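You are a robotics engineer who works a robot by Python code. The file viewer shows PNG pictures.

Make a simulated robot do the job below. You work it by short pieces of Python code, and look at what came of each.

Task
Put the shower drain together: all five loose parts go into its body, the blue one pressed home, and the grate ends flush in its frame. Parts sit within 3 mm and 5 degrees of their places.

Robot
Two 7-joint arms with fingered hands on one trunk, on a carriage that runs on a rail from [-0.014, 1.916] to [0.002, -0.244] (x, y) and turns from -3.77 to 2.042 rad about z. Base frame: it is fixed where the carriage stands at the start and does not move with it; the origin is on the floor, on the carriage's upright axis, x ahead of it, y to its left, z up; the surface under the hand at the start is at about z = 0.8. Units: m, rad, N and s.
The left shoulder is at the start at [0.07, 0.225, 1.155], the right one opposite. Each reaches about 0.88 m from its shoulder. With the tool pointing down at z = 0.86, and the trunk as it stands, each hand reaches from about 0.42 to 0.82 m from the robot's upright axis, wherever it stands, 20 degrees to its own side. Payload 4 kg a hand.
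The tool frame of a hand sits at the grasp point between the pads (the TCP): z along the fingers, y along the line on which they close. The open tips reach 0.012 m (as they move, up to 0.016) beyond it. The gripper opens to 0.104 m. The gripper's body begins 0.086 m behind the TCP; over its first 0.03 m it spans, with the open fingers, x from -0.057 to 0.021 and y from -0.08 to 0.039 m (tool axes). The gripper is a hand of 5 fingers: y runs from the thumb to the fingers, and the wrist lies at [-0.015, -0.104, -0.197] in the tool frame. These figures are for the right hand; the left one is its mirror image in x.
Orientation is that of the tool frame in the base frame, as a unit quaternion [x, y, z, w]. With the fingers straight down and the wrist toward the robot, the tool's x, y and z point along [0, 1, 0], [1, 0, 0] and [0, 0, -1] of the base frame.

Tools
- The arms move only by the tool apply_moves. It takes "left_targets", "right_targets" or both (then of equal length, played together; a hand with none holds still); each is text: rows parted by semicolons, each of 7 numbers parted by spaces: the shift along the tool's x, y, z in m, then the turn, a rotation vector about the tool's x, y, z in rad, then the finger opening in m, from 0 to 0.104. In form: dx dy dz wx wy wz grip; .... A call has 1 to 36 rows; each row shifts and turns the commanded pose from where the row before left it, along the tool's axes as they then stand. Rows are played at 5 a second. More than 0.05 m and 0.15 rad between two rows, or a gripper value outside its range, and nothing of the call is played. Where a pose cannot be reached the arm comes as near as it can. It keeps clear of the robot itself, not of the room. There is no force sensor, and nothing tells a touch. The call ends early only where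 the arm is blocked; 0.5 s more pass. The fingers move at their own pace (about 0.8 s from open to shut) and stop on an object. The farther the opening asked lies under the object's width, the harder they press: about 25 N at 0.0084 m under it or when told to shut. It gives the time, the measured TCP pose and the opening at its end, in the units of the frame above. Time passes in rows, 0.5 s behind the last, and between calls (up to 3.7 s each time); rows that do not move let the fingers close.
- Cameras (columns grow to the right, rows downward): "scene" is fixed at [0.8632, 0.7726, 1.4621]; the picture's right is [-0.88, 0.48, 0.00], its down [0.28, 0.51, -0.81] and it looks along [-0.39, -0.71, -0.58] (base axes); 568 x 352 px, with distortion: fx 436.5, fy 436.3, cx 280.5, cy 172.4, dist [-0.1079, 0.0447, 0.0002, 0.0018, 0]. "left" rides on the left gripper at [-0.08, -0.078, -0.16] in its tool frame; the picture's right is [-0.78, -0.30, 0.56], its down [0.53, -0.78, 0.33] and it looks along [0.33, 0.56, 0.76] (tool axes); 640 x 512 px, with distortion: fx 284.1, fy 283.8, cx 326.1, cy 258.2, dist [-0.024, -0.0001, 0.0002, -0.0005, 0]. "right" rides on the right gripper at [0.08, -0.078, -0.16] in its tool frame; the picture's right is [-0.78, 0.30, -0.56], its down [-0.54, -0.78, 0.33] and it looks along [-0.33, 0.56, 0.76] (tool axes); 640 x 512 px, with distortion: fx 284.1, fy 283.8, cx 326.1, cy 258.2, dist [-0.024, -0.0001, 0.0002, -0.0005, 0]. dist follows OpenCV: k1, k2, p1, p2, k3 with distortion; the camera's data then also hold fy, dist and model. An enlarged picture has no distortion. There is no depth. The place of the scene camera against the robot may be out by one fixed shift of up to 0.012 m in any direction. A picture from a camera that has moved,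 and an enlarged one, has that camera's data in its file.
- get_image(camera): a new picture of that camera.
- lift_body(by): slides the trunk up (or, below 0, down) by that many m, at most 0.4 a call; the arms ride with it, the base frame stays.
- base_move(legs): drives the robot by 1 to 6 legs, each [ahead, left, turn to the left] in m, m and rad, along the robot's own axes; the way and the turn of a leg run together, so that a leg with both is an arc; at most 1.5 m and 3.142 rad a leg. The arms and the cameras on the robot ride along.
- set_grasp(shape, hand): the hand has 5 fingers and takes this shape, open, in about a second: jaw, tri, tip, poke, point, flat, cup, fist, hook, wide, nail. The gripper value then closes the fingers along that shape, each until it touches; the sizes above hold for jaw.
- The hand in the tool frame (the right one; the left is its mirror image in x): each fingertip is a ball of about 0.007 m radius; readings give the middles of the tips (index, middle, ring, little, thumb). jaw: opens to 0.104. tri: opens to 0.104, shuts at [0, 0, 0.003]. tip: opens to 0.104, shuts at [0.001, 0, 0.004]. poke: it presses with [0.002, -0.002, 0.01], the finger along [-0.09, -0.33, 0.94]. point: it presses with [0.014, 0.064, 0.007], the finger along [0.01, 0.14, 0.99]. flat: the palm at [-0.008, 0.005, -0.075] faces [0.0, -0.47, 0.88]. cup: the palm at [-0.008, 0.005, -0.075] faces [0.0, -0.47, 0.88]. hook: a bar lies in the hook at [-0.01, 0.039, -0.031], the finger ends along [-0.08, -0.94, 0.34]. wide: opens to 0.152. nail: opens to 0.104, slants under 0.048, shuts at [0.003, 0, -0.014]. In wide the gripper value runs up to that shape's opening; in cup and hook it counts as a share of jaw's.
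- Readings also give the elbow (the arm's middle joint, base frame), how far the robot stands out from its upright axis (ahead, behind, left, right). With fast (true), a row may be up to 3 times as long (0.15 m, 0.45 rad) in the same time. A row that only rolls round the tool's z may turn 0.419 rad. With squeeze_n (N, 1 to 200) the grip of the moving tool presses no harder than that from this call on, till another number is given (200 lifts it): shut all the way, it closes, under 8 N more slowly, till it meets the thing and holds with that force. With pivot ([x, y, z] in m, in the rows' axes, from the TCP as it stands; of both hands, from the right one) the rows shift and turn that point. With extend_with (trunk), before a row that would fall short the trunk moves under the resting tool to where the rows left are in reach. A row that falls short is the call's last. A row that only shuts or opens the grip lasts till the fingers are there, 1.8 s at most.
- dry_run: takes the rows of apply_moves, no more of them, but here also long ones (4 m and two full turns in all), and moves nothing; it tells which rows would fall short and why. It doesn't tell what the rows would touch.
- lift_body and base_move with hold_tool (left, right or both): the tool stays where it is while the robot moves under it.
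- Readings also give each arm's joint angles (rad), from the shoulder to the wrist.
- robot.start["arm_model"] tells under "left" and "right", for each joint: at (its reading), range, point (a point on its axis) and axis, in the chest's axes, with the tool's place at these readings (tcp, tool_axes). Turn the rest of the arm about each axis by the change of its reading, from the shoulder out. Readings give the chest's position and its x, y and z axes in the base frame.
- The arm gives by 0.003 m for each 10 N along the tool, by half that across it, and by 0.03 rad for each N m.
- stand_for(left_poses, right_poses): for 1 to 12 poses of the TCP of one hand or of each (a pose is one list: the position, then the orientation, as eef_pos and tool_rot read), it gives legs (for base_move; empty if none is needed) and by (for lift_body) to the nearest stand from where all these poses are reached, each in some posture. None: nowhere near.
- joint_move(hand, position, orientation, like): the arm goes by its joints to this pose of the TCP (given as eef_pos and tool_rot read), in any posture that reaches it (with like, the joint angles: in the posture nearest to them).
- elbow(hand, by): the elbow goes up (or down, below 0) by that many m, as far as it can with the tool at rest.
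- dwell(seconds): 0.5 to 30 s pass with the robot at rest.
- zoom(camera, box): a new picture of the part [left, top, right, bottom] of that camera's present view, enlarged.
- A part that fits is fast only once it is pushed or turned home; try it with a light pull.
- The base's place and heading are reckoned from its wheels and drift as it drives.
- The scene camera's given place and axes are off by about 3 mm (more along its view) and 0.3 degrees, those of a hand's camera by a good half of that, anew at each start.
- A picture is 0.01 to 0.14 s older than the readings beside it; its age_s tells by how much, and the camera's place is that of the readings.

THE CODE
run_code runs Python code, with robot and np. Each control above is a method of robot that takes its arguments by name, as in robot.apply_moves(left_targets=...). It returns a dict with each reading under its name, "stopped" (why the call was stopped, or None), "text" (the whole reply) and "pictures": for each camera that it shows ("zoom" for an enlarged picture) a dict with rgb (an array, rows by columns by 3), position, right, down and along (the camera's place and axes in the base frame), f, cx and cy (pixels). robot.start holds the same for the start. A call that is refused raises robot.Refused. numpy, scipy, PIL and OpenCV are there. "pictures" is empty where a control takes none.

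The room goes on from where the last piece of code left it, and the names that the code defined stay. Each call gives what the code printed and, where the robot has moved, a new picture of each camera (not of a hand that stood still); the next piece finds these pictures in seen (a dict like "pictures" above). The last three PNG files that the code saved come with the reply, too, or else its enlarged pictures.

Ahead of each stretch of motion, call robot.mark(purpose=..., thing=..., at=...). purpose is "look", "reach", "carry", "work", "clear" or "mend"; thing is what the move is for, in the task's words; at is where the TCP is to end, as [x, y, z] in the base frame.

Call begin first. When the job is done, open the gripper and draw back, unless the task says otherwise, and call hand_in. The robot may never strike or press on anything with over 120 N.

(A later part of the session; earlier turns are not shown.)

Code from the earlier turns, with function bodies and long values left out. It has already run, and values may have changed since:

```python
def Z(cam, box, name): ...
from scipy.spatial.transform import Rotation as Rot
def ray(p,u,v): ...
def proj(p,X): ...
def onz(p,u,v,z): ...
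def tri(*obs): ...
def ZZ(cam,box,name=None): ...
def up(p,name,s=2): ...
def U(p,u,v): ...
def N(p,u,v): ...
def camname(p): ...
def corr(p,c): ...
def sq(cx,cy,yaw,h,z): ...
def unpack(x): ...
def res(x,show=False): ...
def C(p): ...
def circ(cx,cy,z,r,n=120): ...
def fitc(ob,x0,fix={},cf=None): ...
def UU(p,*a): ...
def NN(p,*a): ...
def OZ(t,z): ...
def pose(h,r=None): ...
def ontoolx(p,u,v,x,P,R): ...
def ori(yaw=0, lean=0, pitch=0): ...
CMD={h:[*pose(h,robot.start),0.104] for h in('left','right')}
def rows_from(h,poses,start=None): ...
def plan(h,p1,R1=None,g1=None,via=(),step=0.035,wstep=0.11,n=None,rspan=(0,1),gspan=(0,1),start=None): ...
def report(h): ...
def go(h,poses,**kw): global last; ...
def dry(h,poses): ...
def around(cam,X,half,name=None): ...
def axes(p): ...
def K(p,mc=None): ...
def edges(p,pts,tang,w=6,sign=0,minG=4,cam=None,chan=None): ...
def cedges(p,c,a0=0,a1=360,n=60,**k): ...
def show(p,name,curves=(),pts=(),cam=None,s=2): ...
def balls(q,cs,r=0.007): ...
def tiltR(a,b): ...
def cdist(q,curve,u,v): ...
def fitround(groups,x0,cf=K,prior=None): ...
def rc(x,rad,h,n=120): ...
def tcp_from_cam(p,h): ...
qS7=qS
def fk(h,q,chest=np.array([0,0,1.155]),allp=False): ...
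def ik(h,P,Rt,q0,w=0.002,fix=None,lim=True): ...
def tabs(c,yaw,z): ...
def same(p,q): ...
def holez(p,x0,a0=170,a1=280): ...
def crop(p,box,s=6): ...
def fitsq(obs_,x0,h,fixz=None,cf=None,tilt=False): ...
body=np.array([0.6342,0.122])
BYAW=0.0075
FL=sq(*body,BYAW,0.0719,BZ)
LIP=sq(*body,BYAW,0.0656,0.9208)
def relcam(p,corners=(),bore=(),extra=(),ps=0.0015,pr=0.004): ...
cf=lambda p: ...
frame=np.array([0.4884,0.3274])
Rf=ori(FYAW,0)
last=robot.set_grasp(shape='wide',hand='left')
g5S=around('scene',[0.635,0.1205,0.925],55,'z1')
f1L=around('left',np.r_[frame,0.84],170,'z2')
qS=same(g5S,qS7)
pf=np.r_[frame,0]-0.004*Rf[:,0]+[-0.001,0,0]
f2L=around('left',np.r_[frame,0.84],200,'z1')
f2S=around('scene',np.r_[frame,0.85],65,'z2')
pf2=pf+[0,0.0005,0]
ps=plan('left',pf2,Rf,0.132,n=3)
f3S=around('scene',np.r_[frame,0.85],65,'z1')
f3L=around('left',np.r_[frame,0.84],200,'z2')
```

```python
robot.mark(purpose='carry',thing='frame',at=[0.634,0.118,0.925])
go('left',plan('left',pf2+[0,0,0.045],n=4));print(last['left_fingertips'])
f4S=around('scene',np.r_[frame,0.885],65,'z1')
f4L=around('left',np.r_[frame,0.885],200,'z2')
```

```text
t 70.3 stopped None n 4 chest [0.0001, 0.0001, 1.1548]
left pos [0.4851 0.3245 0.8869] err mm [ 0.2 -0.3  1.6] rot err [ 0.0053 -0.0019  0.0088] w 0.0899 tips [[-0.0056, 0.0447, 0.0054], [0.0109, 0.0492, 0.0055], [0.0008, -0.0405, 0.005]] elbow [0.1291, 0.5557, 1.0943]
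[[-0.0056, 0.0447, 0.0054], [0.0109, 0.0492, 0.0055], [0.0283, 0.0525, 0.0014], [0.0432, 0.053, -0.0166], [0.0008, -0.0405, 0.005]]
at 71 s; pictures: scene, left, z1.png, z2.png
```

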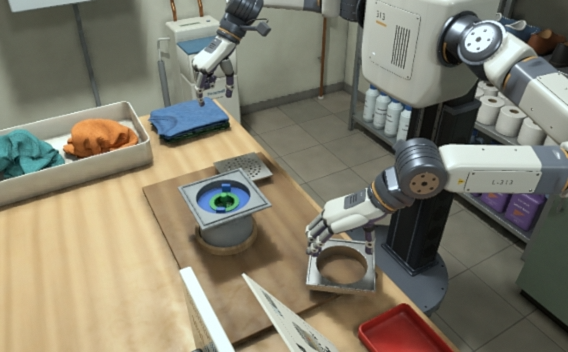

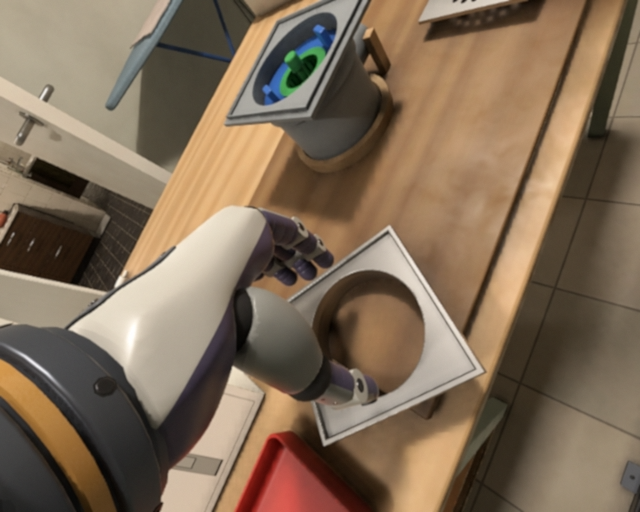

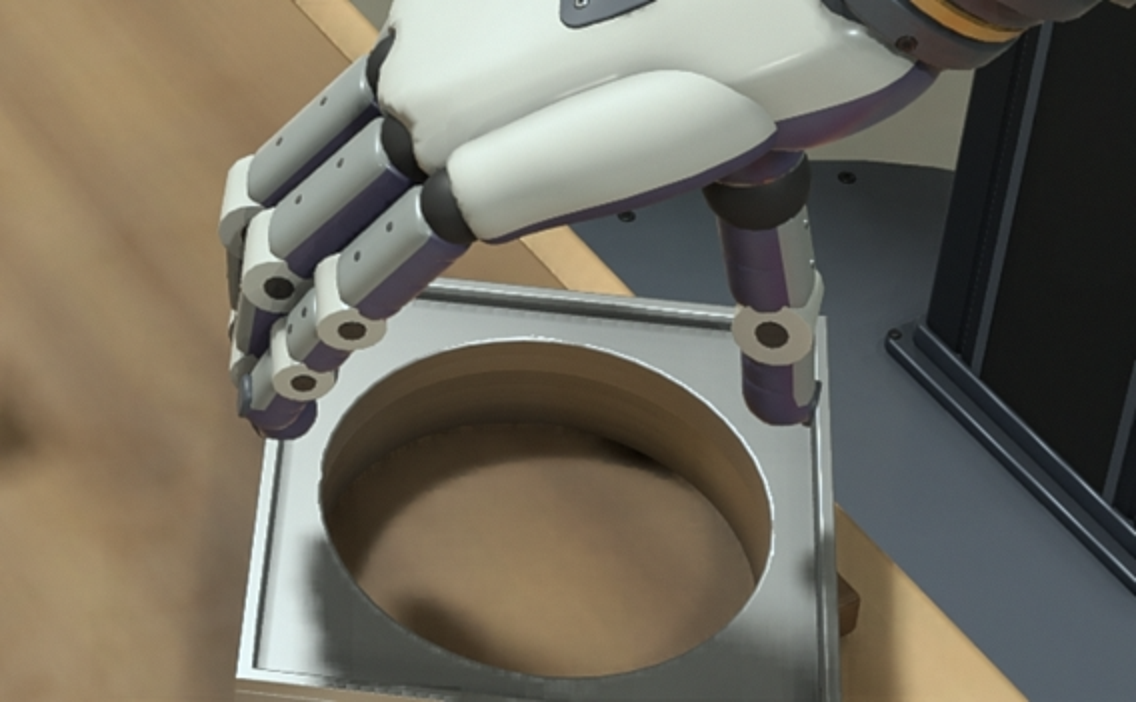

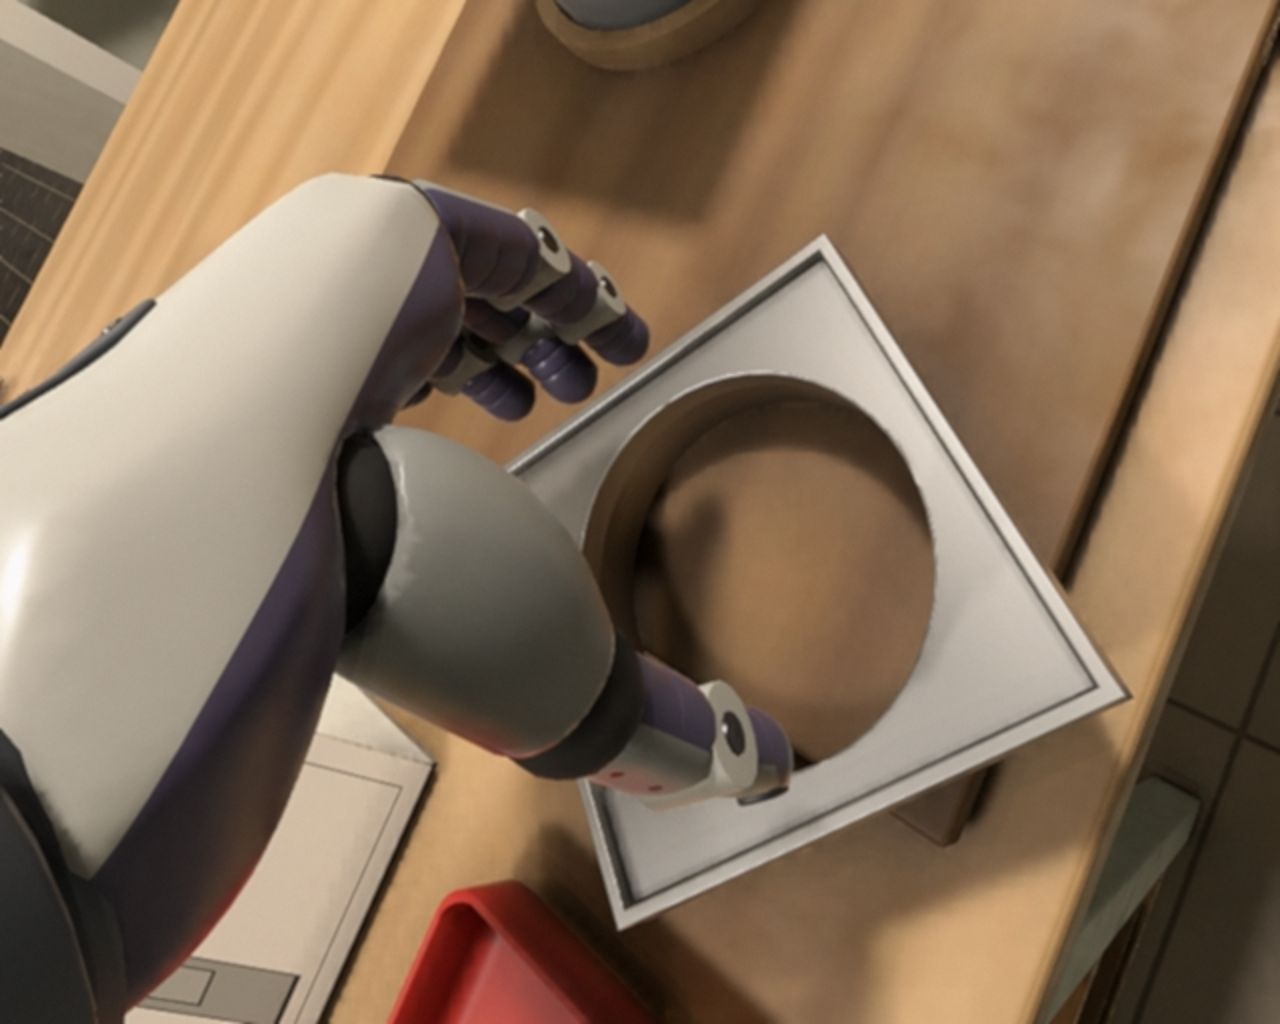

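```python
f5S=around('scene',np.r_[frame,0.84],65,'z1')
x=fitsq([(1,0,0,U(f4L,824,233)),(2,0,0,U(f4L,1128,696)),(3,0,0,U(f4L,619,930))],[*frame,0.8845,0.846],0.0619,None,K)
x=fitsq([(2,0,0,U(f4S,827,317)),(0,0,0,U(f4S,236,676))],[*frame,0.8845],0.0619,0.8461,lambda p:K(p))
# how the frame lay in the first grip
x=fitsq([(1,0,0,U(f3L,761,138)),(2,0,0,U(f3L,1090,682)),(3,0,0,U(f3L,487,948)),(0,0,0,U(f3S,235,552)),(3,0,0,U(f3S,838,631))],[*frame,0.8845,0.846,0,0],0.0619,None,K,tilt=True)
x=fitsq([(1,0,0,U(f2L,749,151)),(2,0,0,U(f2L,1051,683)),(3,0,0,U(f2L,477,917)),(0,0,0,U(f2S,222,546)),(3,0,0,U(f2S,823,635))],[*frame,0.8845,0.846,0,0],0.0619,None,K,tilt=True)
print(tcp_from_cam(f3L,'left'),tcp_from_cam(f4L,'left'))
```

```text
sq [0.484  0.3316 0.9289 0.8483] yaw deg 53.22 tilt [] rms 0.26
sq [0.4854 0.3307 0.9243] yaw deg 52.96 tilt [] rms 0.17
sq [ 0.4857  0.3282  0.8962  0.8462 -0.0046  0.0149] yaw deg 51.35 tilt [-0.27  0.85] rms 1.26
sq [0.4881 0.3288 0.8763 0.8472 0.0041 0.0041] yaw deg 50.21 tilt [0.23 0.24] rms 1.34
[0.4855 0.3246 0.8404] [0.4851 0.3238 0.8867]
at 73 s; pictures: z1.png
```

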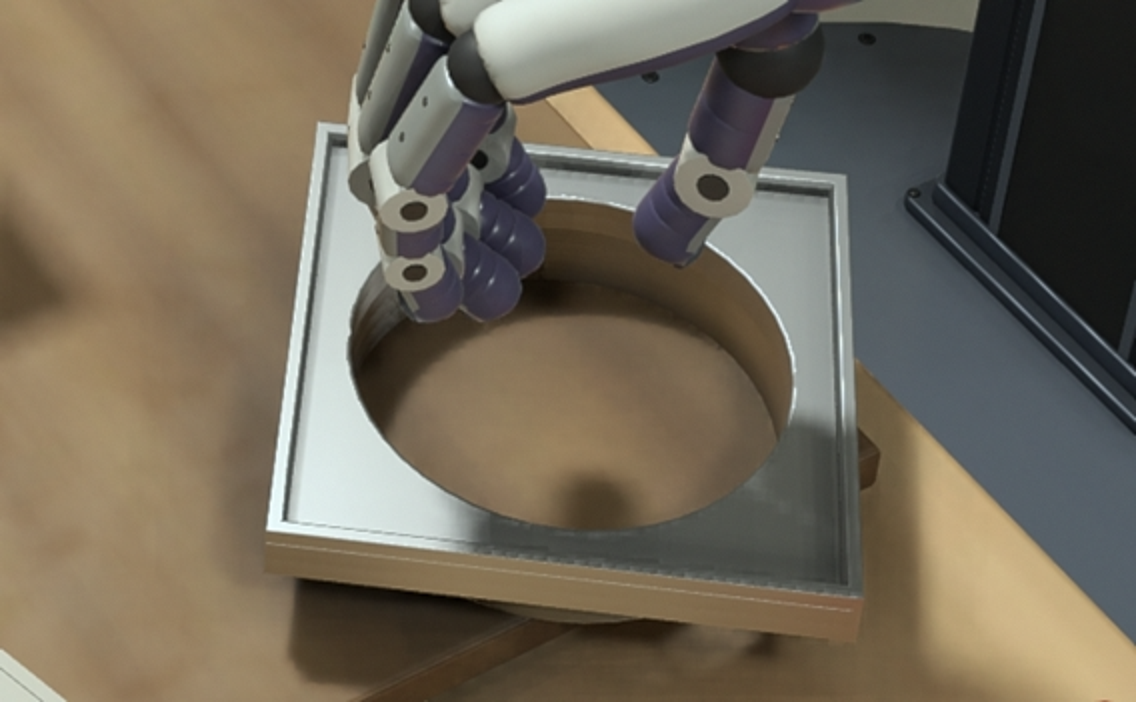

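```python
x=fitsq([(1,0,0,U(f5S,318,122)),(2,0,0,U(f5S,847,175)),(3,0,0,U(f5S,863,597)),(0,0,0,U(f5S,266,530))],[*frame,0.8845],0.0619,0.8461,lambda p:K(p))
frame=np.array([0.4850,0.3311]);FYAW=53.1-90;Rf=ori(FYAW-0.3,0,-1.5)
pf=np.r_[frame,0]-0.005*Rf[:,0]+[-0.0005,0.0,0];pf[2]=0.8345
robot.mark(purpose='mend',thing='frame',at=[float(v) for v in pf])
p,Rk,g=CMD['left']
ps=[(p,Rk,0.136)]+plan('left',pf,Rf,0.136,via=[np.r_[pf[:2],0.87]],start=[p,Rk,0.136],n=5,rspan=(0,0.6))
go('left',ps,squeeze_n=200);print(last['left_fingertips'])
f6S=around('scene',np.r_[frame,0.85],65,'z1')
```

```text
sq [0.4854 0.3306 0.927 ] yaw deg 53.11 tilt [] rms 0.36
t 75.5 stopped None n 6 chest [-0.0, 0.0, 1.1548]
left pos [0.4806 0.3262 0.8343] err mm [-0.9 -0.9 -0.2] rot err [0.005  0.0021 0.0013] w 0.1366 tips [[-0.0063, 0.0746, -0.0083], [0.0117, 0.0746, -0.0061], [-0.0005, -0.0758, -0.0088]] elbow [0.1245, 0.5563, 1.0869]
[[-0.0063, 0.0746, -0.0083], [0.0117, 0.0746, -0.0061], [0.0271, 0.0765, -0.0095], [0.0445, 0.071, -0.0308], [-0.0005, -0.0758, -0.0088]]
at 76 s; pictures: scene, left, z1.png
```

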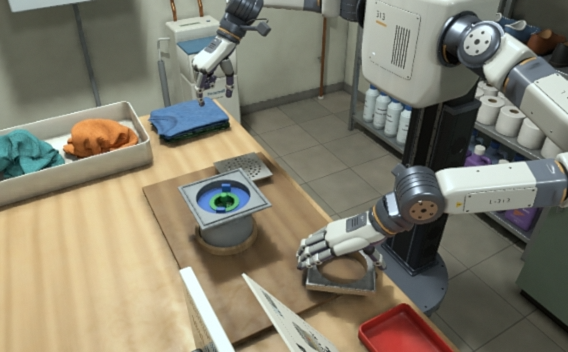

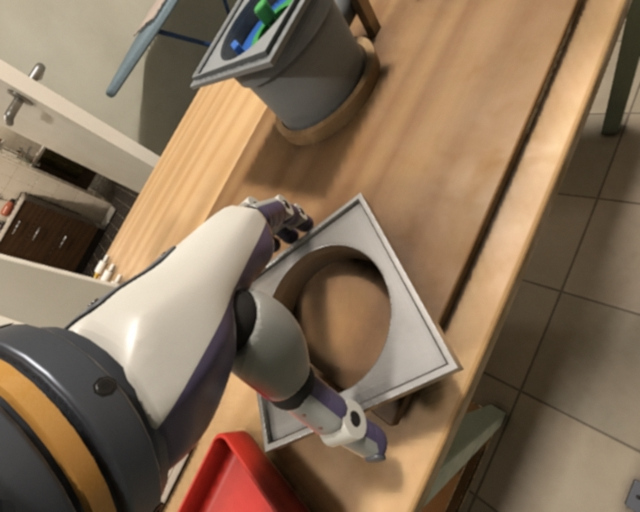

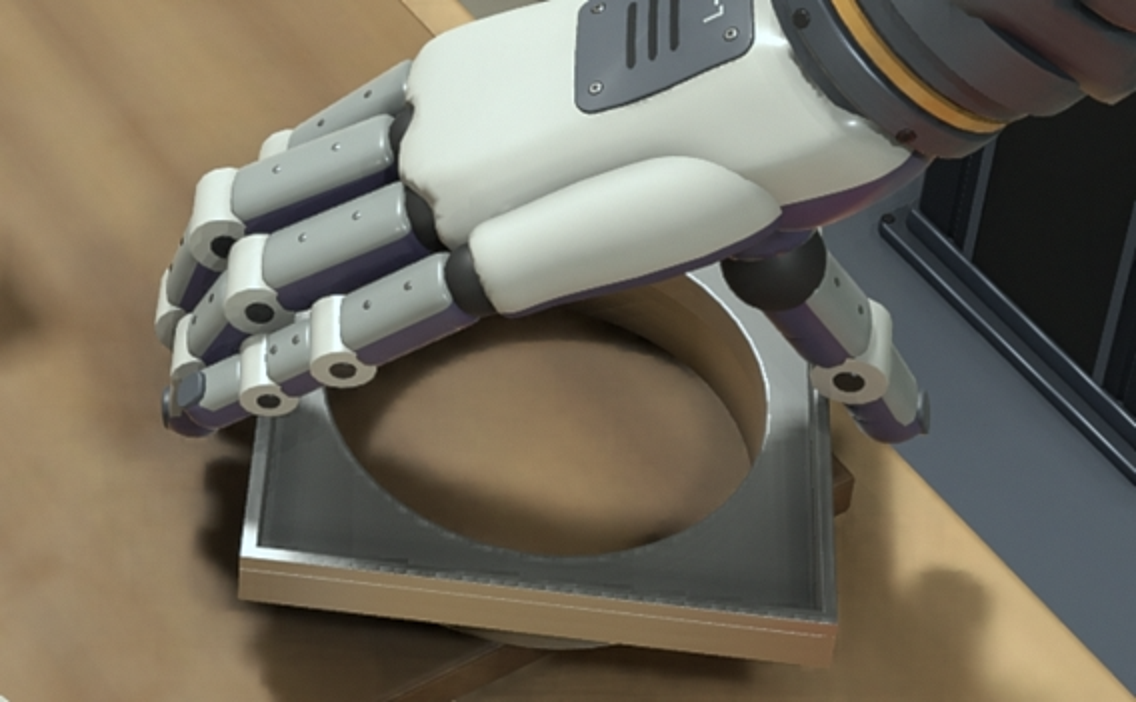

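```python
go('left',[(pf,Rf,0.0),(pf,Rf,0.0)]);print(last['left_fingertips'])
f7S=around('scene',np.r_[frame,0.85],65,'z1')
f7R=around('left',np.r_[frame,0.84],200,'z2')
```

```text
t 76.9 stopped None n 2 chest [-0.0002, 0.0001, 1.1549]
left pos [0.4802 0.3267 0.8348] err mm [-1.3 -0.4  0.3] rot err [0.005  0.0021 0.0013] w 0.123 tips [[-0.0068, 0.0675, -0.0036], [0.0107, 0.0665, 0.0003], [-0.0005, -0.0681, -0.0039]] elbow [0.1245, 0.5563, 1.0869]
[[-0.0068, 0.0675, -0.0036], [0.0107, 0.0665, 0.0003], [0.0265, 0.0675, -0.004], [0.0421, 0.0566, -0.0184], [-0.0005, -0.0681, -0.0039]]
at 77 s; pictures: scene, left, z1.png, z2.png
```

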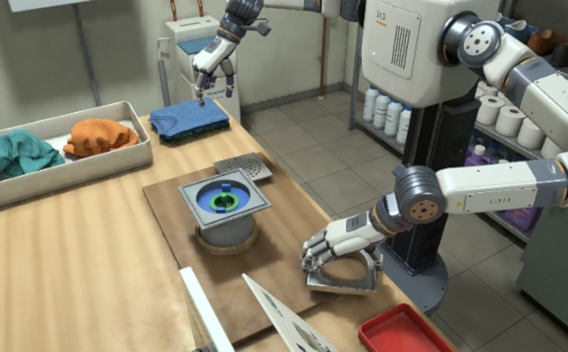

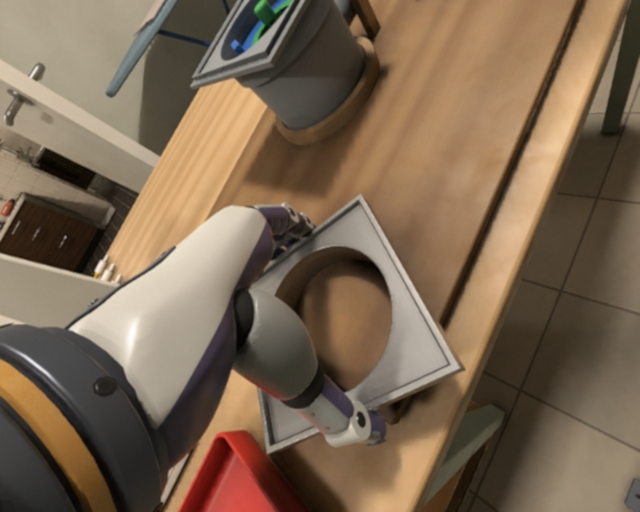

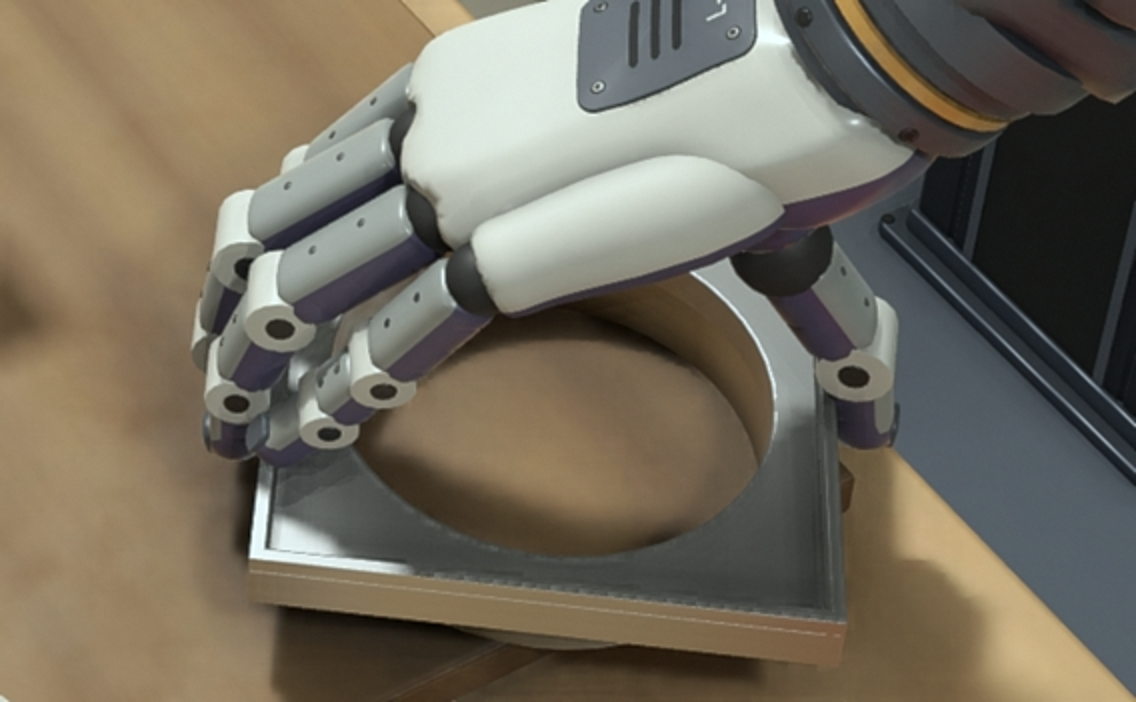

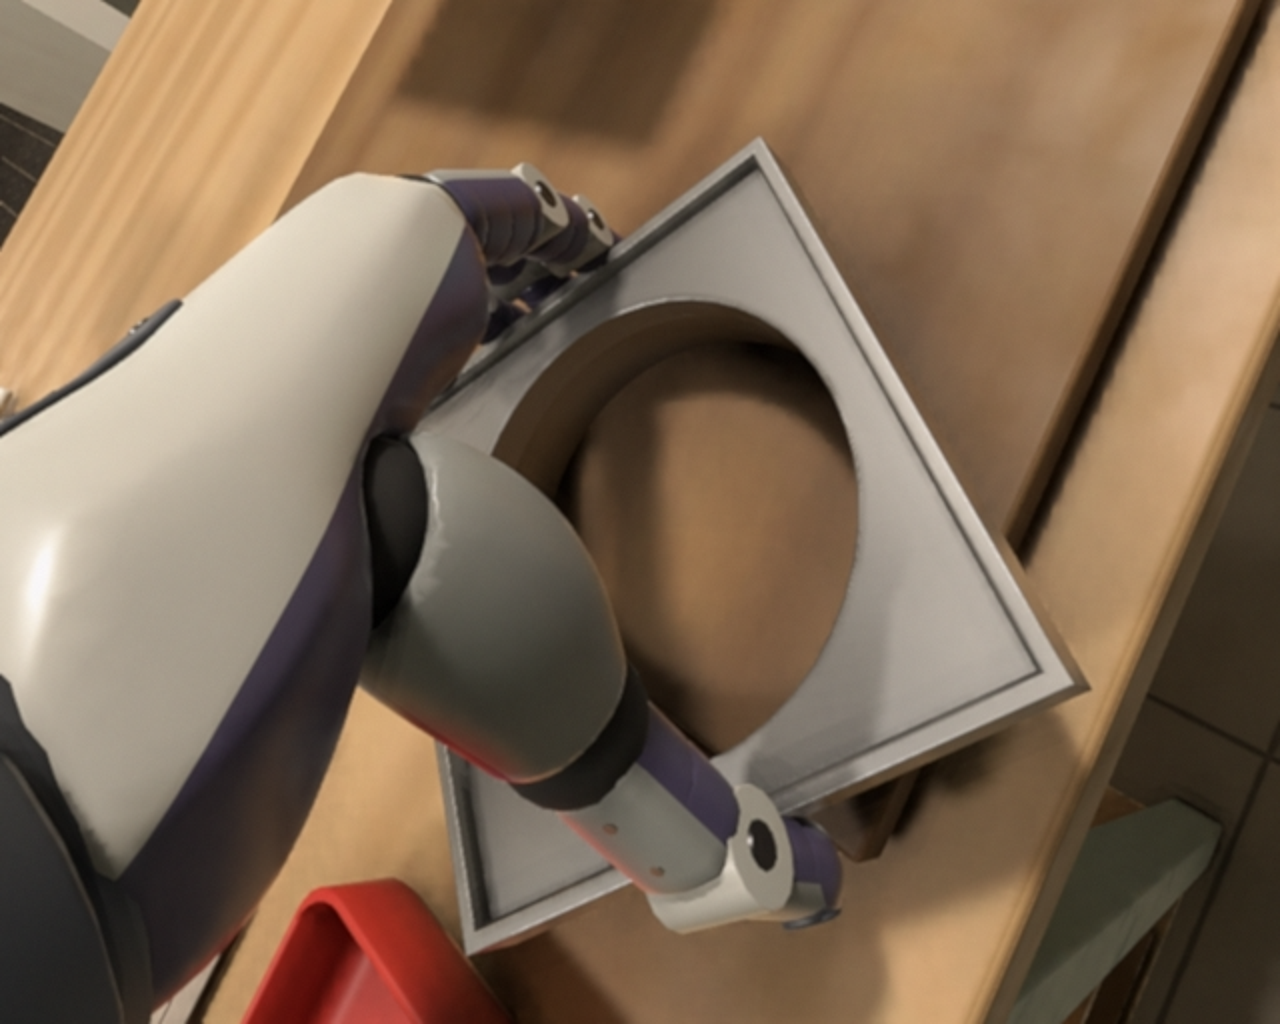

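```python
robot.mark(purpose='carry',thing='frame',at=[0.634,0.118,0.925])
go('left',plan('left',pf+[0,0,0.015],n=5));print(last['left_fingertips'])
f8S=around('scene',np.r_[frame,0.85],65,'z1')
f8L=around('left',np.r_[frame,0.855],200,'z2')
```

```text
t 78.4 stopped None n 5 chest [0.0002, 0.0001, 1.1548]
left pos [0.4824 0.3274 0.8507] err mm [0.9 0.3 1.2] rot err [0.005  0.0021 0.0013] w 0.118 tips [[-0.0062, 0.0673, -0.0022], [0.0104, 0.0664, 0.0013], [-0.0002, -0.0693, -0.0032]] elbow [0.1255, 0.5584, 1.091]
[[-0.0062, 0.0673, -0.0022], [0.0104, 0.0664, 0.0013], [0.0272, 0.0661, -0.0034], [0.0431, 0.0575, -0.0196], [-0.0002, -0.0693, -0.0032]]
at 78 s; pictures: scene, left, z1.png, z2.png
```

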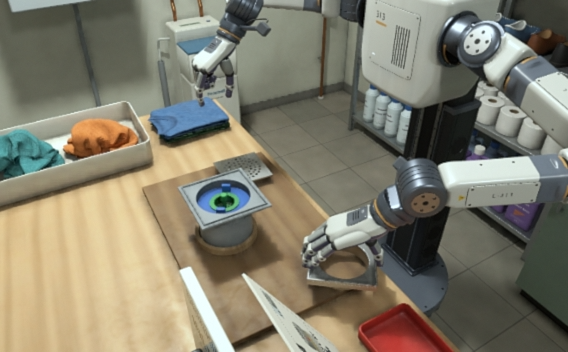

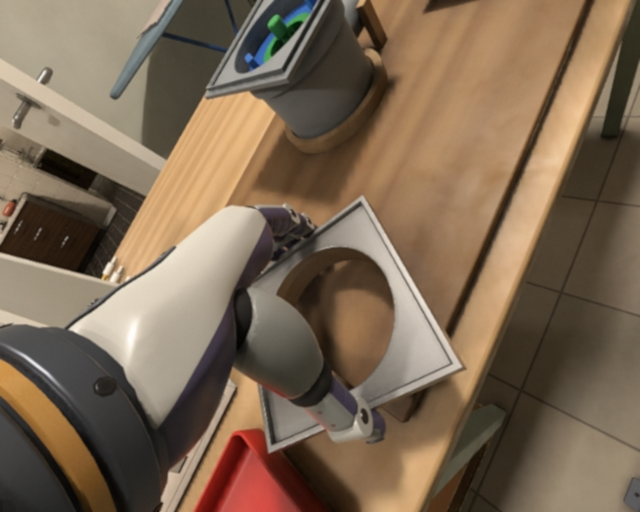

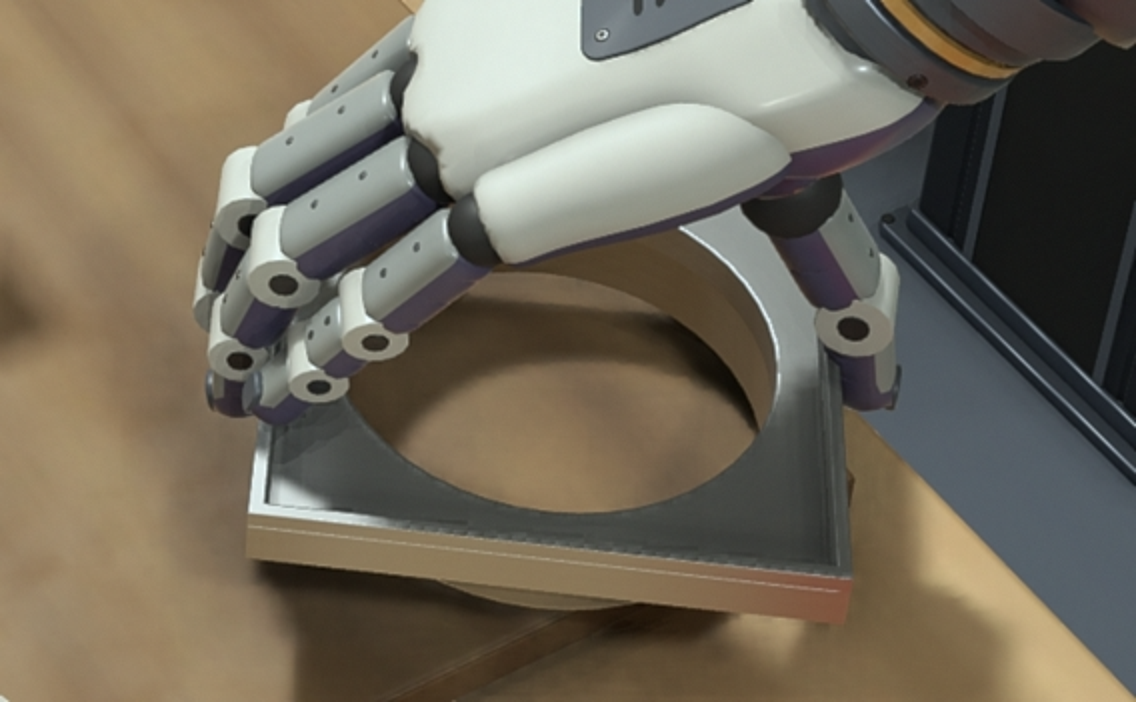

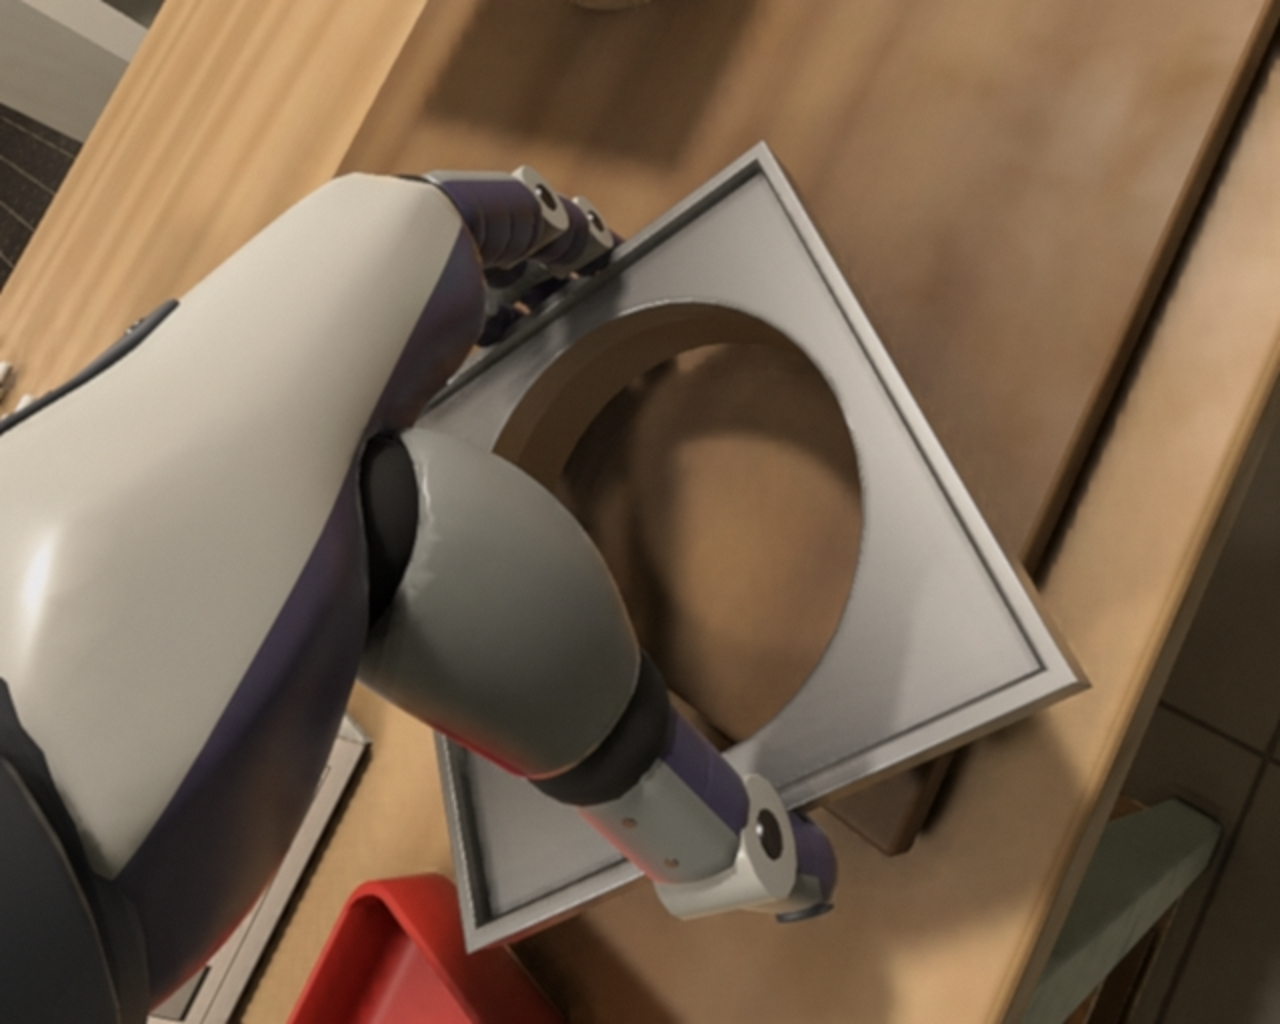

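```python
f9L=around('left',np.r_[frame,0.855],200)
print('change',np.abs(f9L['rgb'].astype(float)-f8L['rgb']).mean())
xa=fitsq([(1,0,0,U(f7R,758,136)),(2,0,0,U(f7R,1078,686)),(3,0,0,U(f7R,468,953)),(0,0,0,U(f7S,248,557)),(3,0,0,U(f7S,846,622))],[*frame,0.92,0.846,0,0],0.0619,None,K,tilt=True)
xf=fitsq([(1,0,0,U(f8L,763,140)),(2,0,0,U(f8L,1079,683)),(3,0,0,U(f8L,469,952)),(0,0,0,U(f8S,247,511)),(3,0,0,U(f8S,852,577))],[*frame,0.92,0.86,0,0],0.0619,None,K,tilt=True)
print(CMD['left'][0])
```

```text
change 11.109537760416666
sq [ 0.4836  0.3322  0.9276  0.8467  0.0004 -0.0017] yaw deg 53.15 tilt [ 0.02 -0.1 ] rms 1.51
sq [ 0.4846  0.3322  0.931   0.8603  0.0126 -0.0145] yaw deg 53.34 tilt [ 0.72 -0.83] rms 1.39
[0.4815 0.3271 0.8495]
at 78 s; pictures: 232_zoom.png
```

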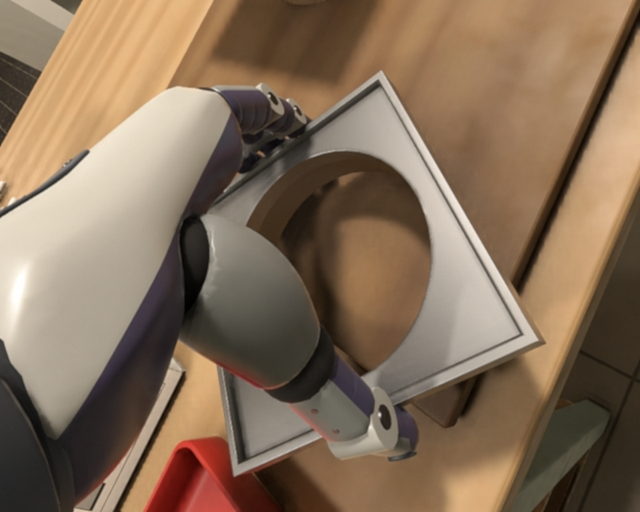

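```python
def retarget(h,x,pos,yaw):
    Ro=tiltR(x[4],x[5])@Rot.from_euler('z',x[2]).as_matrix();Rn=Rot.from_euler('z',yaw).as_matrix();D=Rn@Ro.T
    c=np.array([x[0],x[1],x[3]]);return np.array(pos)-D@(c-CMD[h][0]),D@CMD[h][1]
tg,Rt=retarget('left',xf,np.r_[body,0.962],np.pi/2+BYAW);print(tg,Rt)
p0=CMD['left'][0]
ps=plan('left',tg,Rt,via=[p0+[0,0,0.14],[0.53,0.26,0.99],[0.62,0.135,0.98],tg+[0,0,0.03]],step=0.022,rspan=(0.1,0.85))
for q in ps: print(q[0])
go('left',ps);print(last['left_fingertips'])
f10S=around('scene',[0.635,0.1205,0.94],62,'z1')
f10L=around('left',np.r_[body,0.94],210,'z2')
f10R=around('right',np.r_[body,0.94],125,'z3')
```

```text
[0.6347 0.1159 0.9513] [[ 0.002   0.9998  0.0222]
 [ 0.9998 -0.0015 -0.0189]
 [-0.0188  0.0223 -0.9996]]
[0.4815 0.3271 0.8514]
[0.4815 0.327  0.8573]
[0.4818 0.3267 0.8669]
[0.4826 0.3255 0.8804]
[0.4846 0.3228 0.8975]
[0.4888 0.317  0.9176]
[0.4954 0.3078 0.9356]
[0.5044 0.2954 0.9503]
[0.5151 0.2806 0.9612]
[0.5267 0.2645 0.9689]
[0.5388 0.2477 0.9741]
[0.5512 0.2307 0.9775]
[0.5636 0.2135 0.9794]
[0.5761 0.1962 0.9802]
[0.5886 0.1789 0.98  ]
[0.6011 0.1617 0.9789]
[0.6136 0.1446 0.9764]
[0.6236 0.1309 0.9726]
[0.6308 0.1211 0.9668]
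[0.6341 0.1167 0.959 ]
[0.6347 0.1159 0.9533]
[0.6347 0.1159 0.9513]
t 83.3 stopped None n 22 chest [-0.0001, 0.0003, 1.1551]
left pos [0.6341 0.1152 0.9499] err mm [-0.6 -0.7 -1.4] rot err [0.0047 0.0025 0.0046] w 0.1168 tips [[-0.0059, 0.0658, -0.0016], [0.0117, 0.0649, 0.0025], [-0.0008, -0.0692, -0.0034]] elbow [0.3504, 0.3775, 1.0344]
[[-0.0059, 0.0658, -0.0016], [0.0117, 0.0649, 0.0025], [0.0265, 0.0652, -0.0031], [0.0431, 0.0575, -0.0196], [-0.0008, -0.0692, -0.0034]]
at 83 s; pictures: scene, left, z1.png, z2.png, z3.png
```

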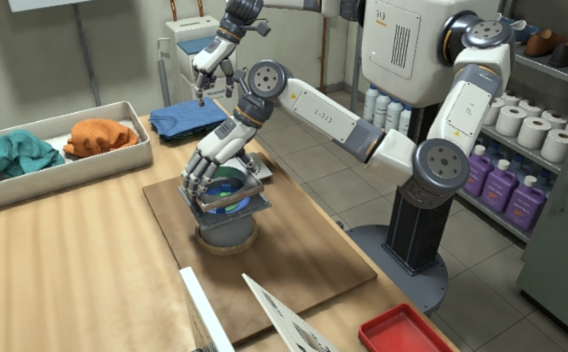

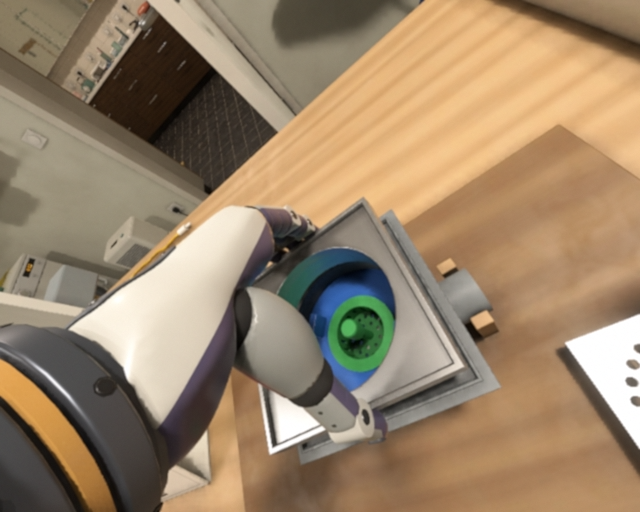

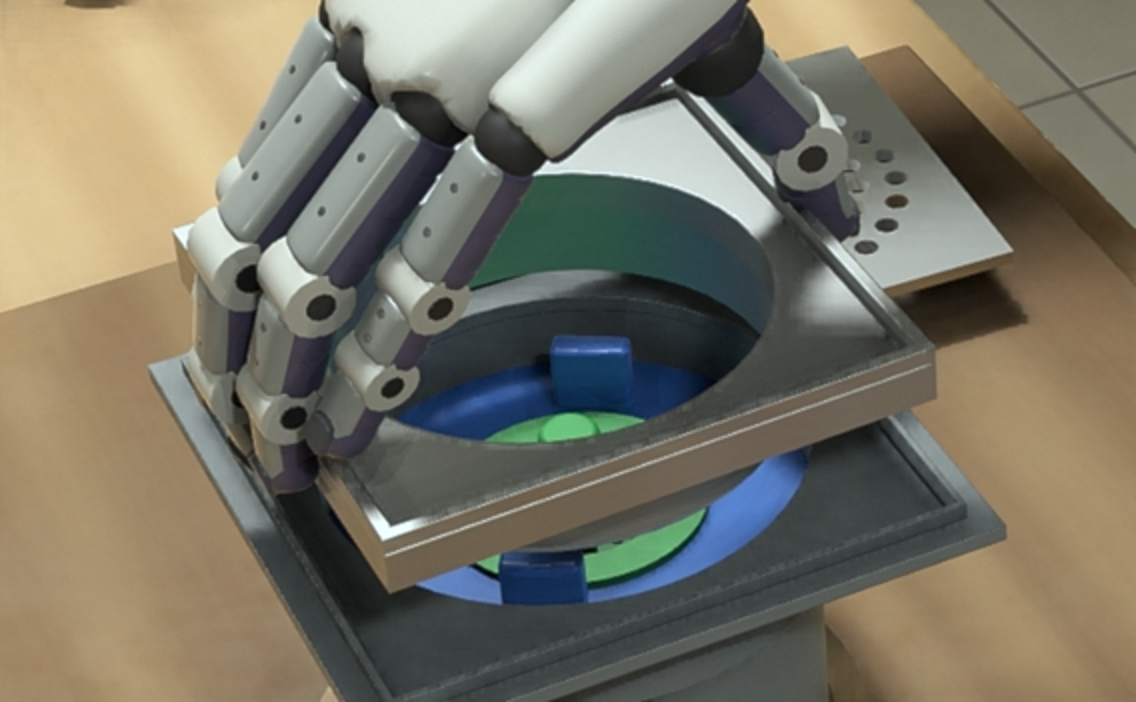

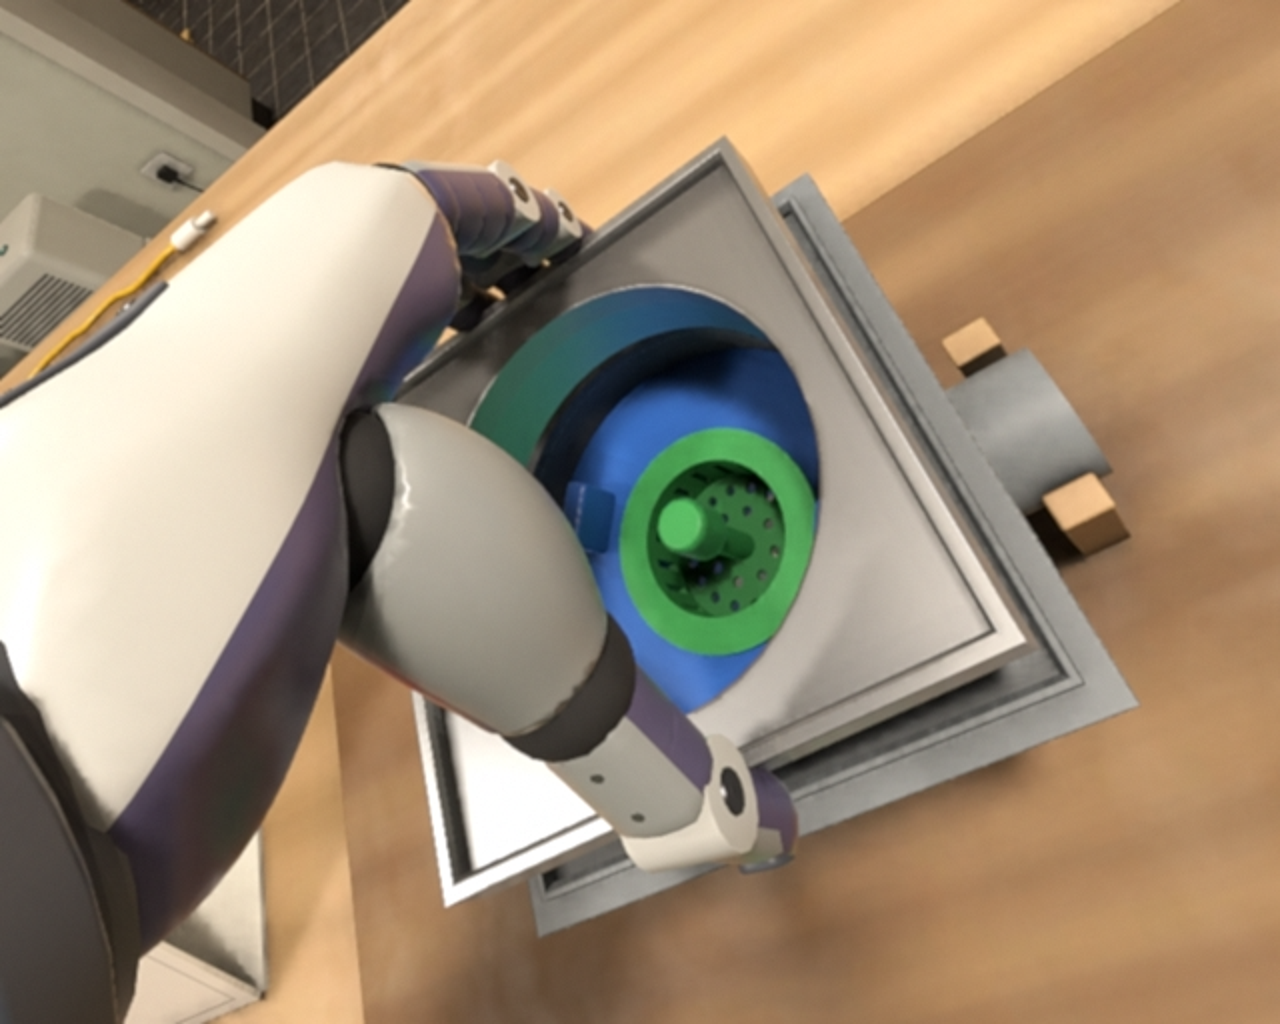

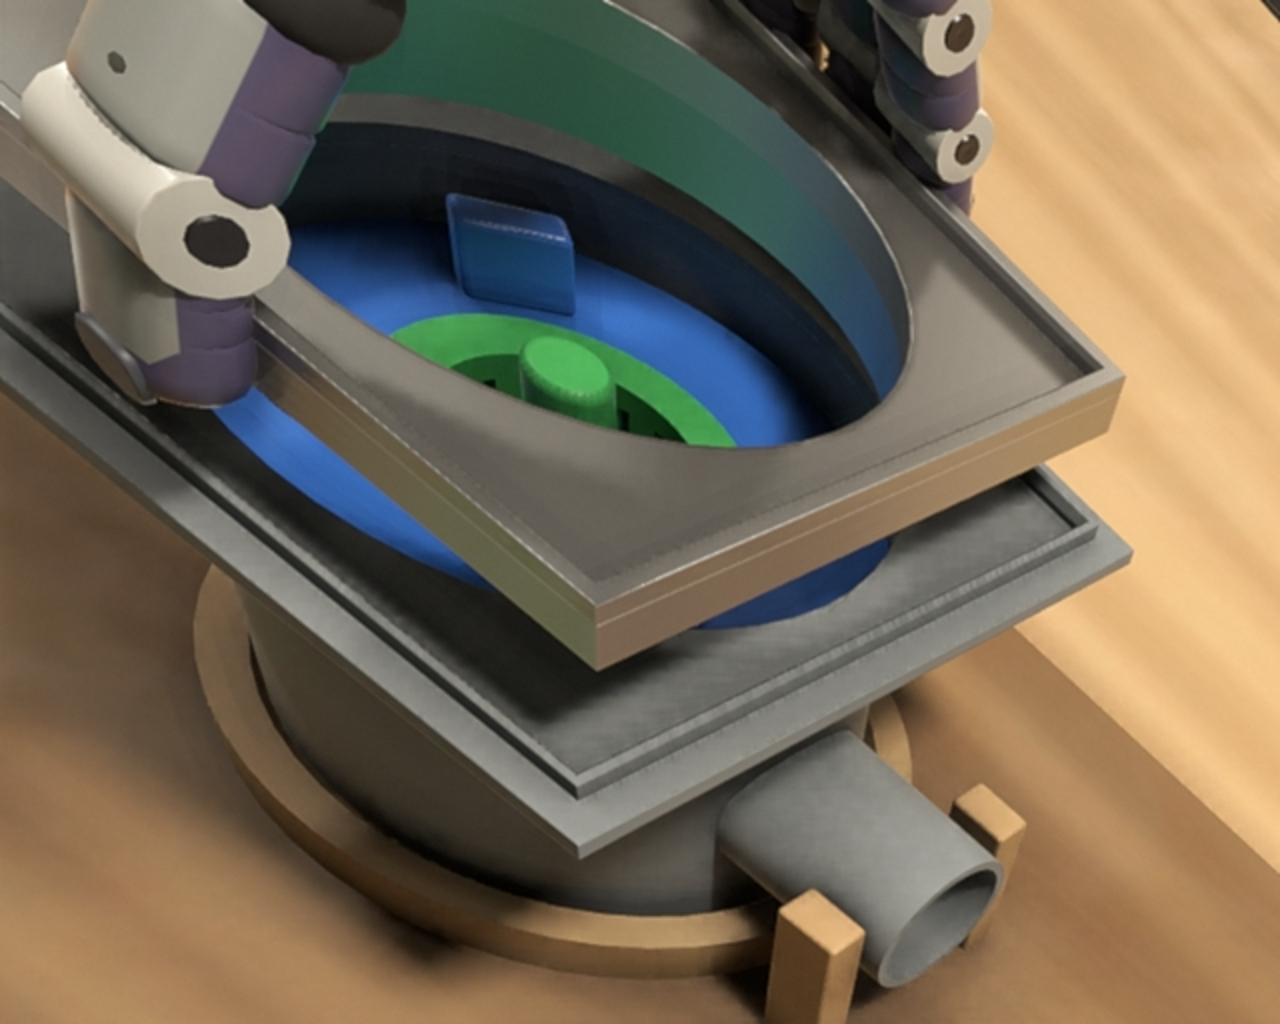

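```python
qS=same(f10S,qS7);print((proj(qS,FL)+.5)*2)
qL=relcam(f10L,[(0,U(f10L,806,173)),(1,U(f10L,1138,705)),(2,U(f10L,539,936))],extra=[(LIP[1],U(f10L,1083,683))])
qR=relcam(f10R,[(1,U(f10R,579,847)),(0,U(f10R,1133,550))],extra=[(LIP[1],U(f10R,578,785)),(LIP[0],U(f10R,1098,523))])
cams={id(f10S):qS,id(f10L):qL,id(f10R):qR};cf=lambda p:cams[id(p)]
oS=[(0,0,0,U(f10S,173,230)),(2,0,0,U(f10S,935,347)),(3,0,0,U(f10S,383,541)),(3,0,-0.0135,U(f10S,389,592)),(2,0,-0.0135,U(f10S,935,398))]
oL=[(0,0,0,U(f10L,724,136)),(1,0,0,U(f10L,1025,642)),(2,0,0,U(f10L,446,908))]
oR=[(1,0,0,U(f10R,597,604)),(0,0,0,U(f10R,1126,377)),(1,0,-0.0135,U(f10R,598,671)),(0,0,-0.0135,U(f10R,1109,430))]
for o in(oS,oL,oS+oL+oR): xf=fitsq(o,[*body,0,0.96,0,0],0.0619,None,cf,tilt=True)
```

```text
[[ 148.3534  366.355 ]
 [ 725.376   189.8303]
 [1006.1455  524.7345]
 [ 374.6474  748.0994]]
cam corr [ 0.0006 -0.0001 -0.0013 -0.0017  0.0013  0.0035] res 0.77
cam corr [ 0.0002  0.0001 -0.0003 -0.0005  0.0009 -0.0024] res 0.69
sq [0.6346 0.1195 0.0235 0.9584 0.0092 0.0079] yaw deg 1.35 tilt [0.53 0.45] rms 0.33
sq [0.6344 0.12   0.0286 0.9591 0.0014 0.0134] yaw deg 1.64 tilt [0.08 0.77] rms 0.0
sq [0.6347 0.1199 0.0254 0.9588 0.0088 0.0073] yaw deg 1.45 tilt [0.5  0.42] rms 0.56
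at 83 s; pictures: none, as the robot has not moved
```

```python
tg,Rt=retarget('left',xf,np.r_[body,0.9395],BYAW);print(tg)
p0=CMD['left'][0]
go('left',plan('left',tg,Rt,via=[np.r_[tg[:2],p0[2]-0.001],np.r_[tg[:2],p0[2]-0.006]],n=7,rspan=(0,0.4)));print(last['left_fingertips'])
f11S=around('scene',[0.635,0.1205,0.94],62,'z1')
f11L=around('left',np.r_[body,0.93],210,'z2')
f11R=around('right',np.r_[body,0.94],125,'z3')
```

```text
[0.6341 0.1179 0.9321]
t 85.2 stopped None n 7 chest [-0.0003, 0.0002, 1.1551]
left pos [0.6355 0.1197 0.9308] err mm [ 1.4  1.8 -1.3] rot err [0.0053 0.0011 0.0027] w 0.1164 tips [[-0.0059, 0.0658, -0.0016], [0.0099, 0.0633, 0.002], [-0.0008, -0.0692, -0.0034]] elbow [0.3428, 0.3831, 1.026]
[[-0.0059, 0.0658, -0.0016], [0.0099, 0.0633, 0.002], [0.0277, 0.0638, -0.0017], [0.0431, 0.0575, -0.0196], [-0.0008, -0.0692, -0.0034]]
at 85 s; pictures: scene, left, z1.png, z2.png, z3.png
```

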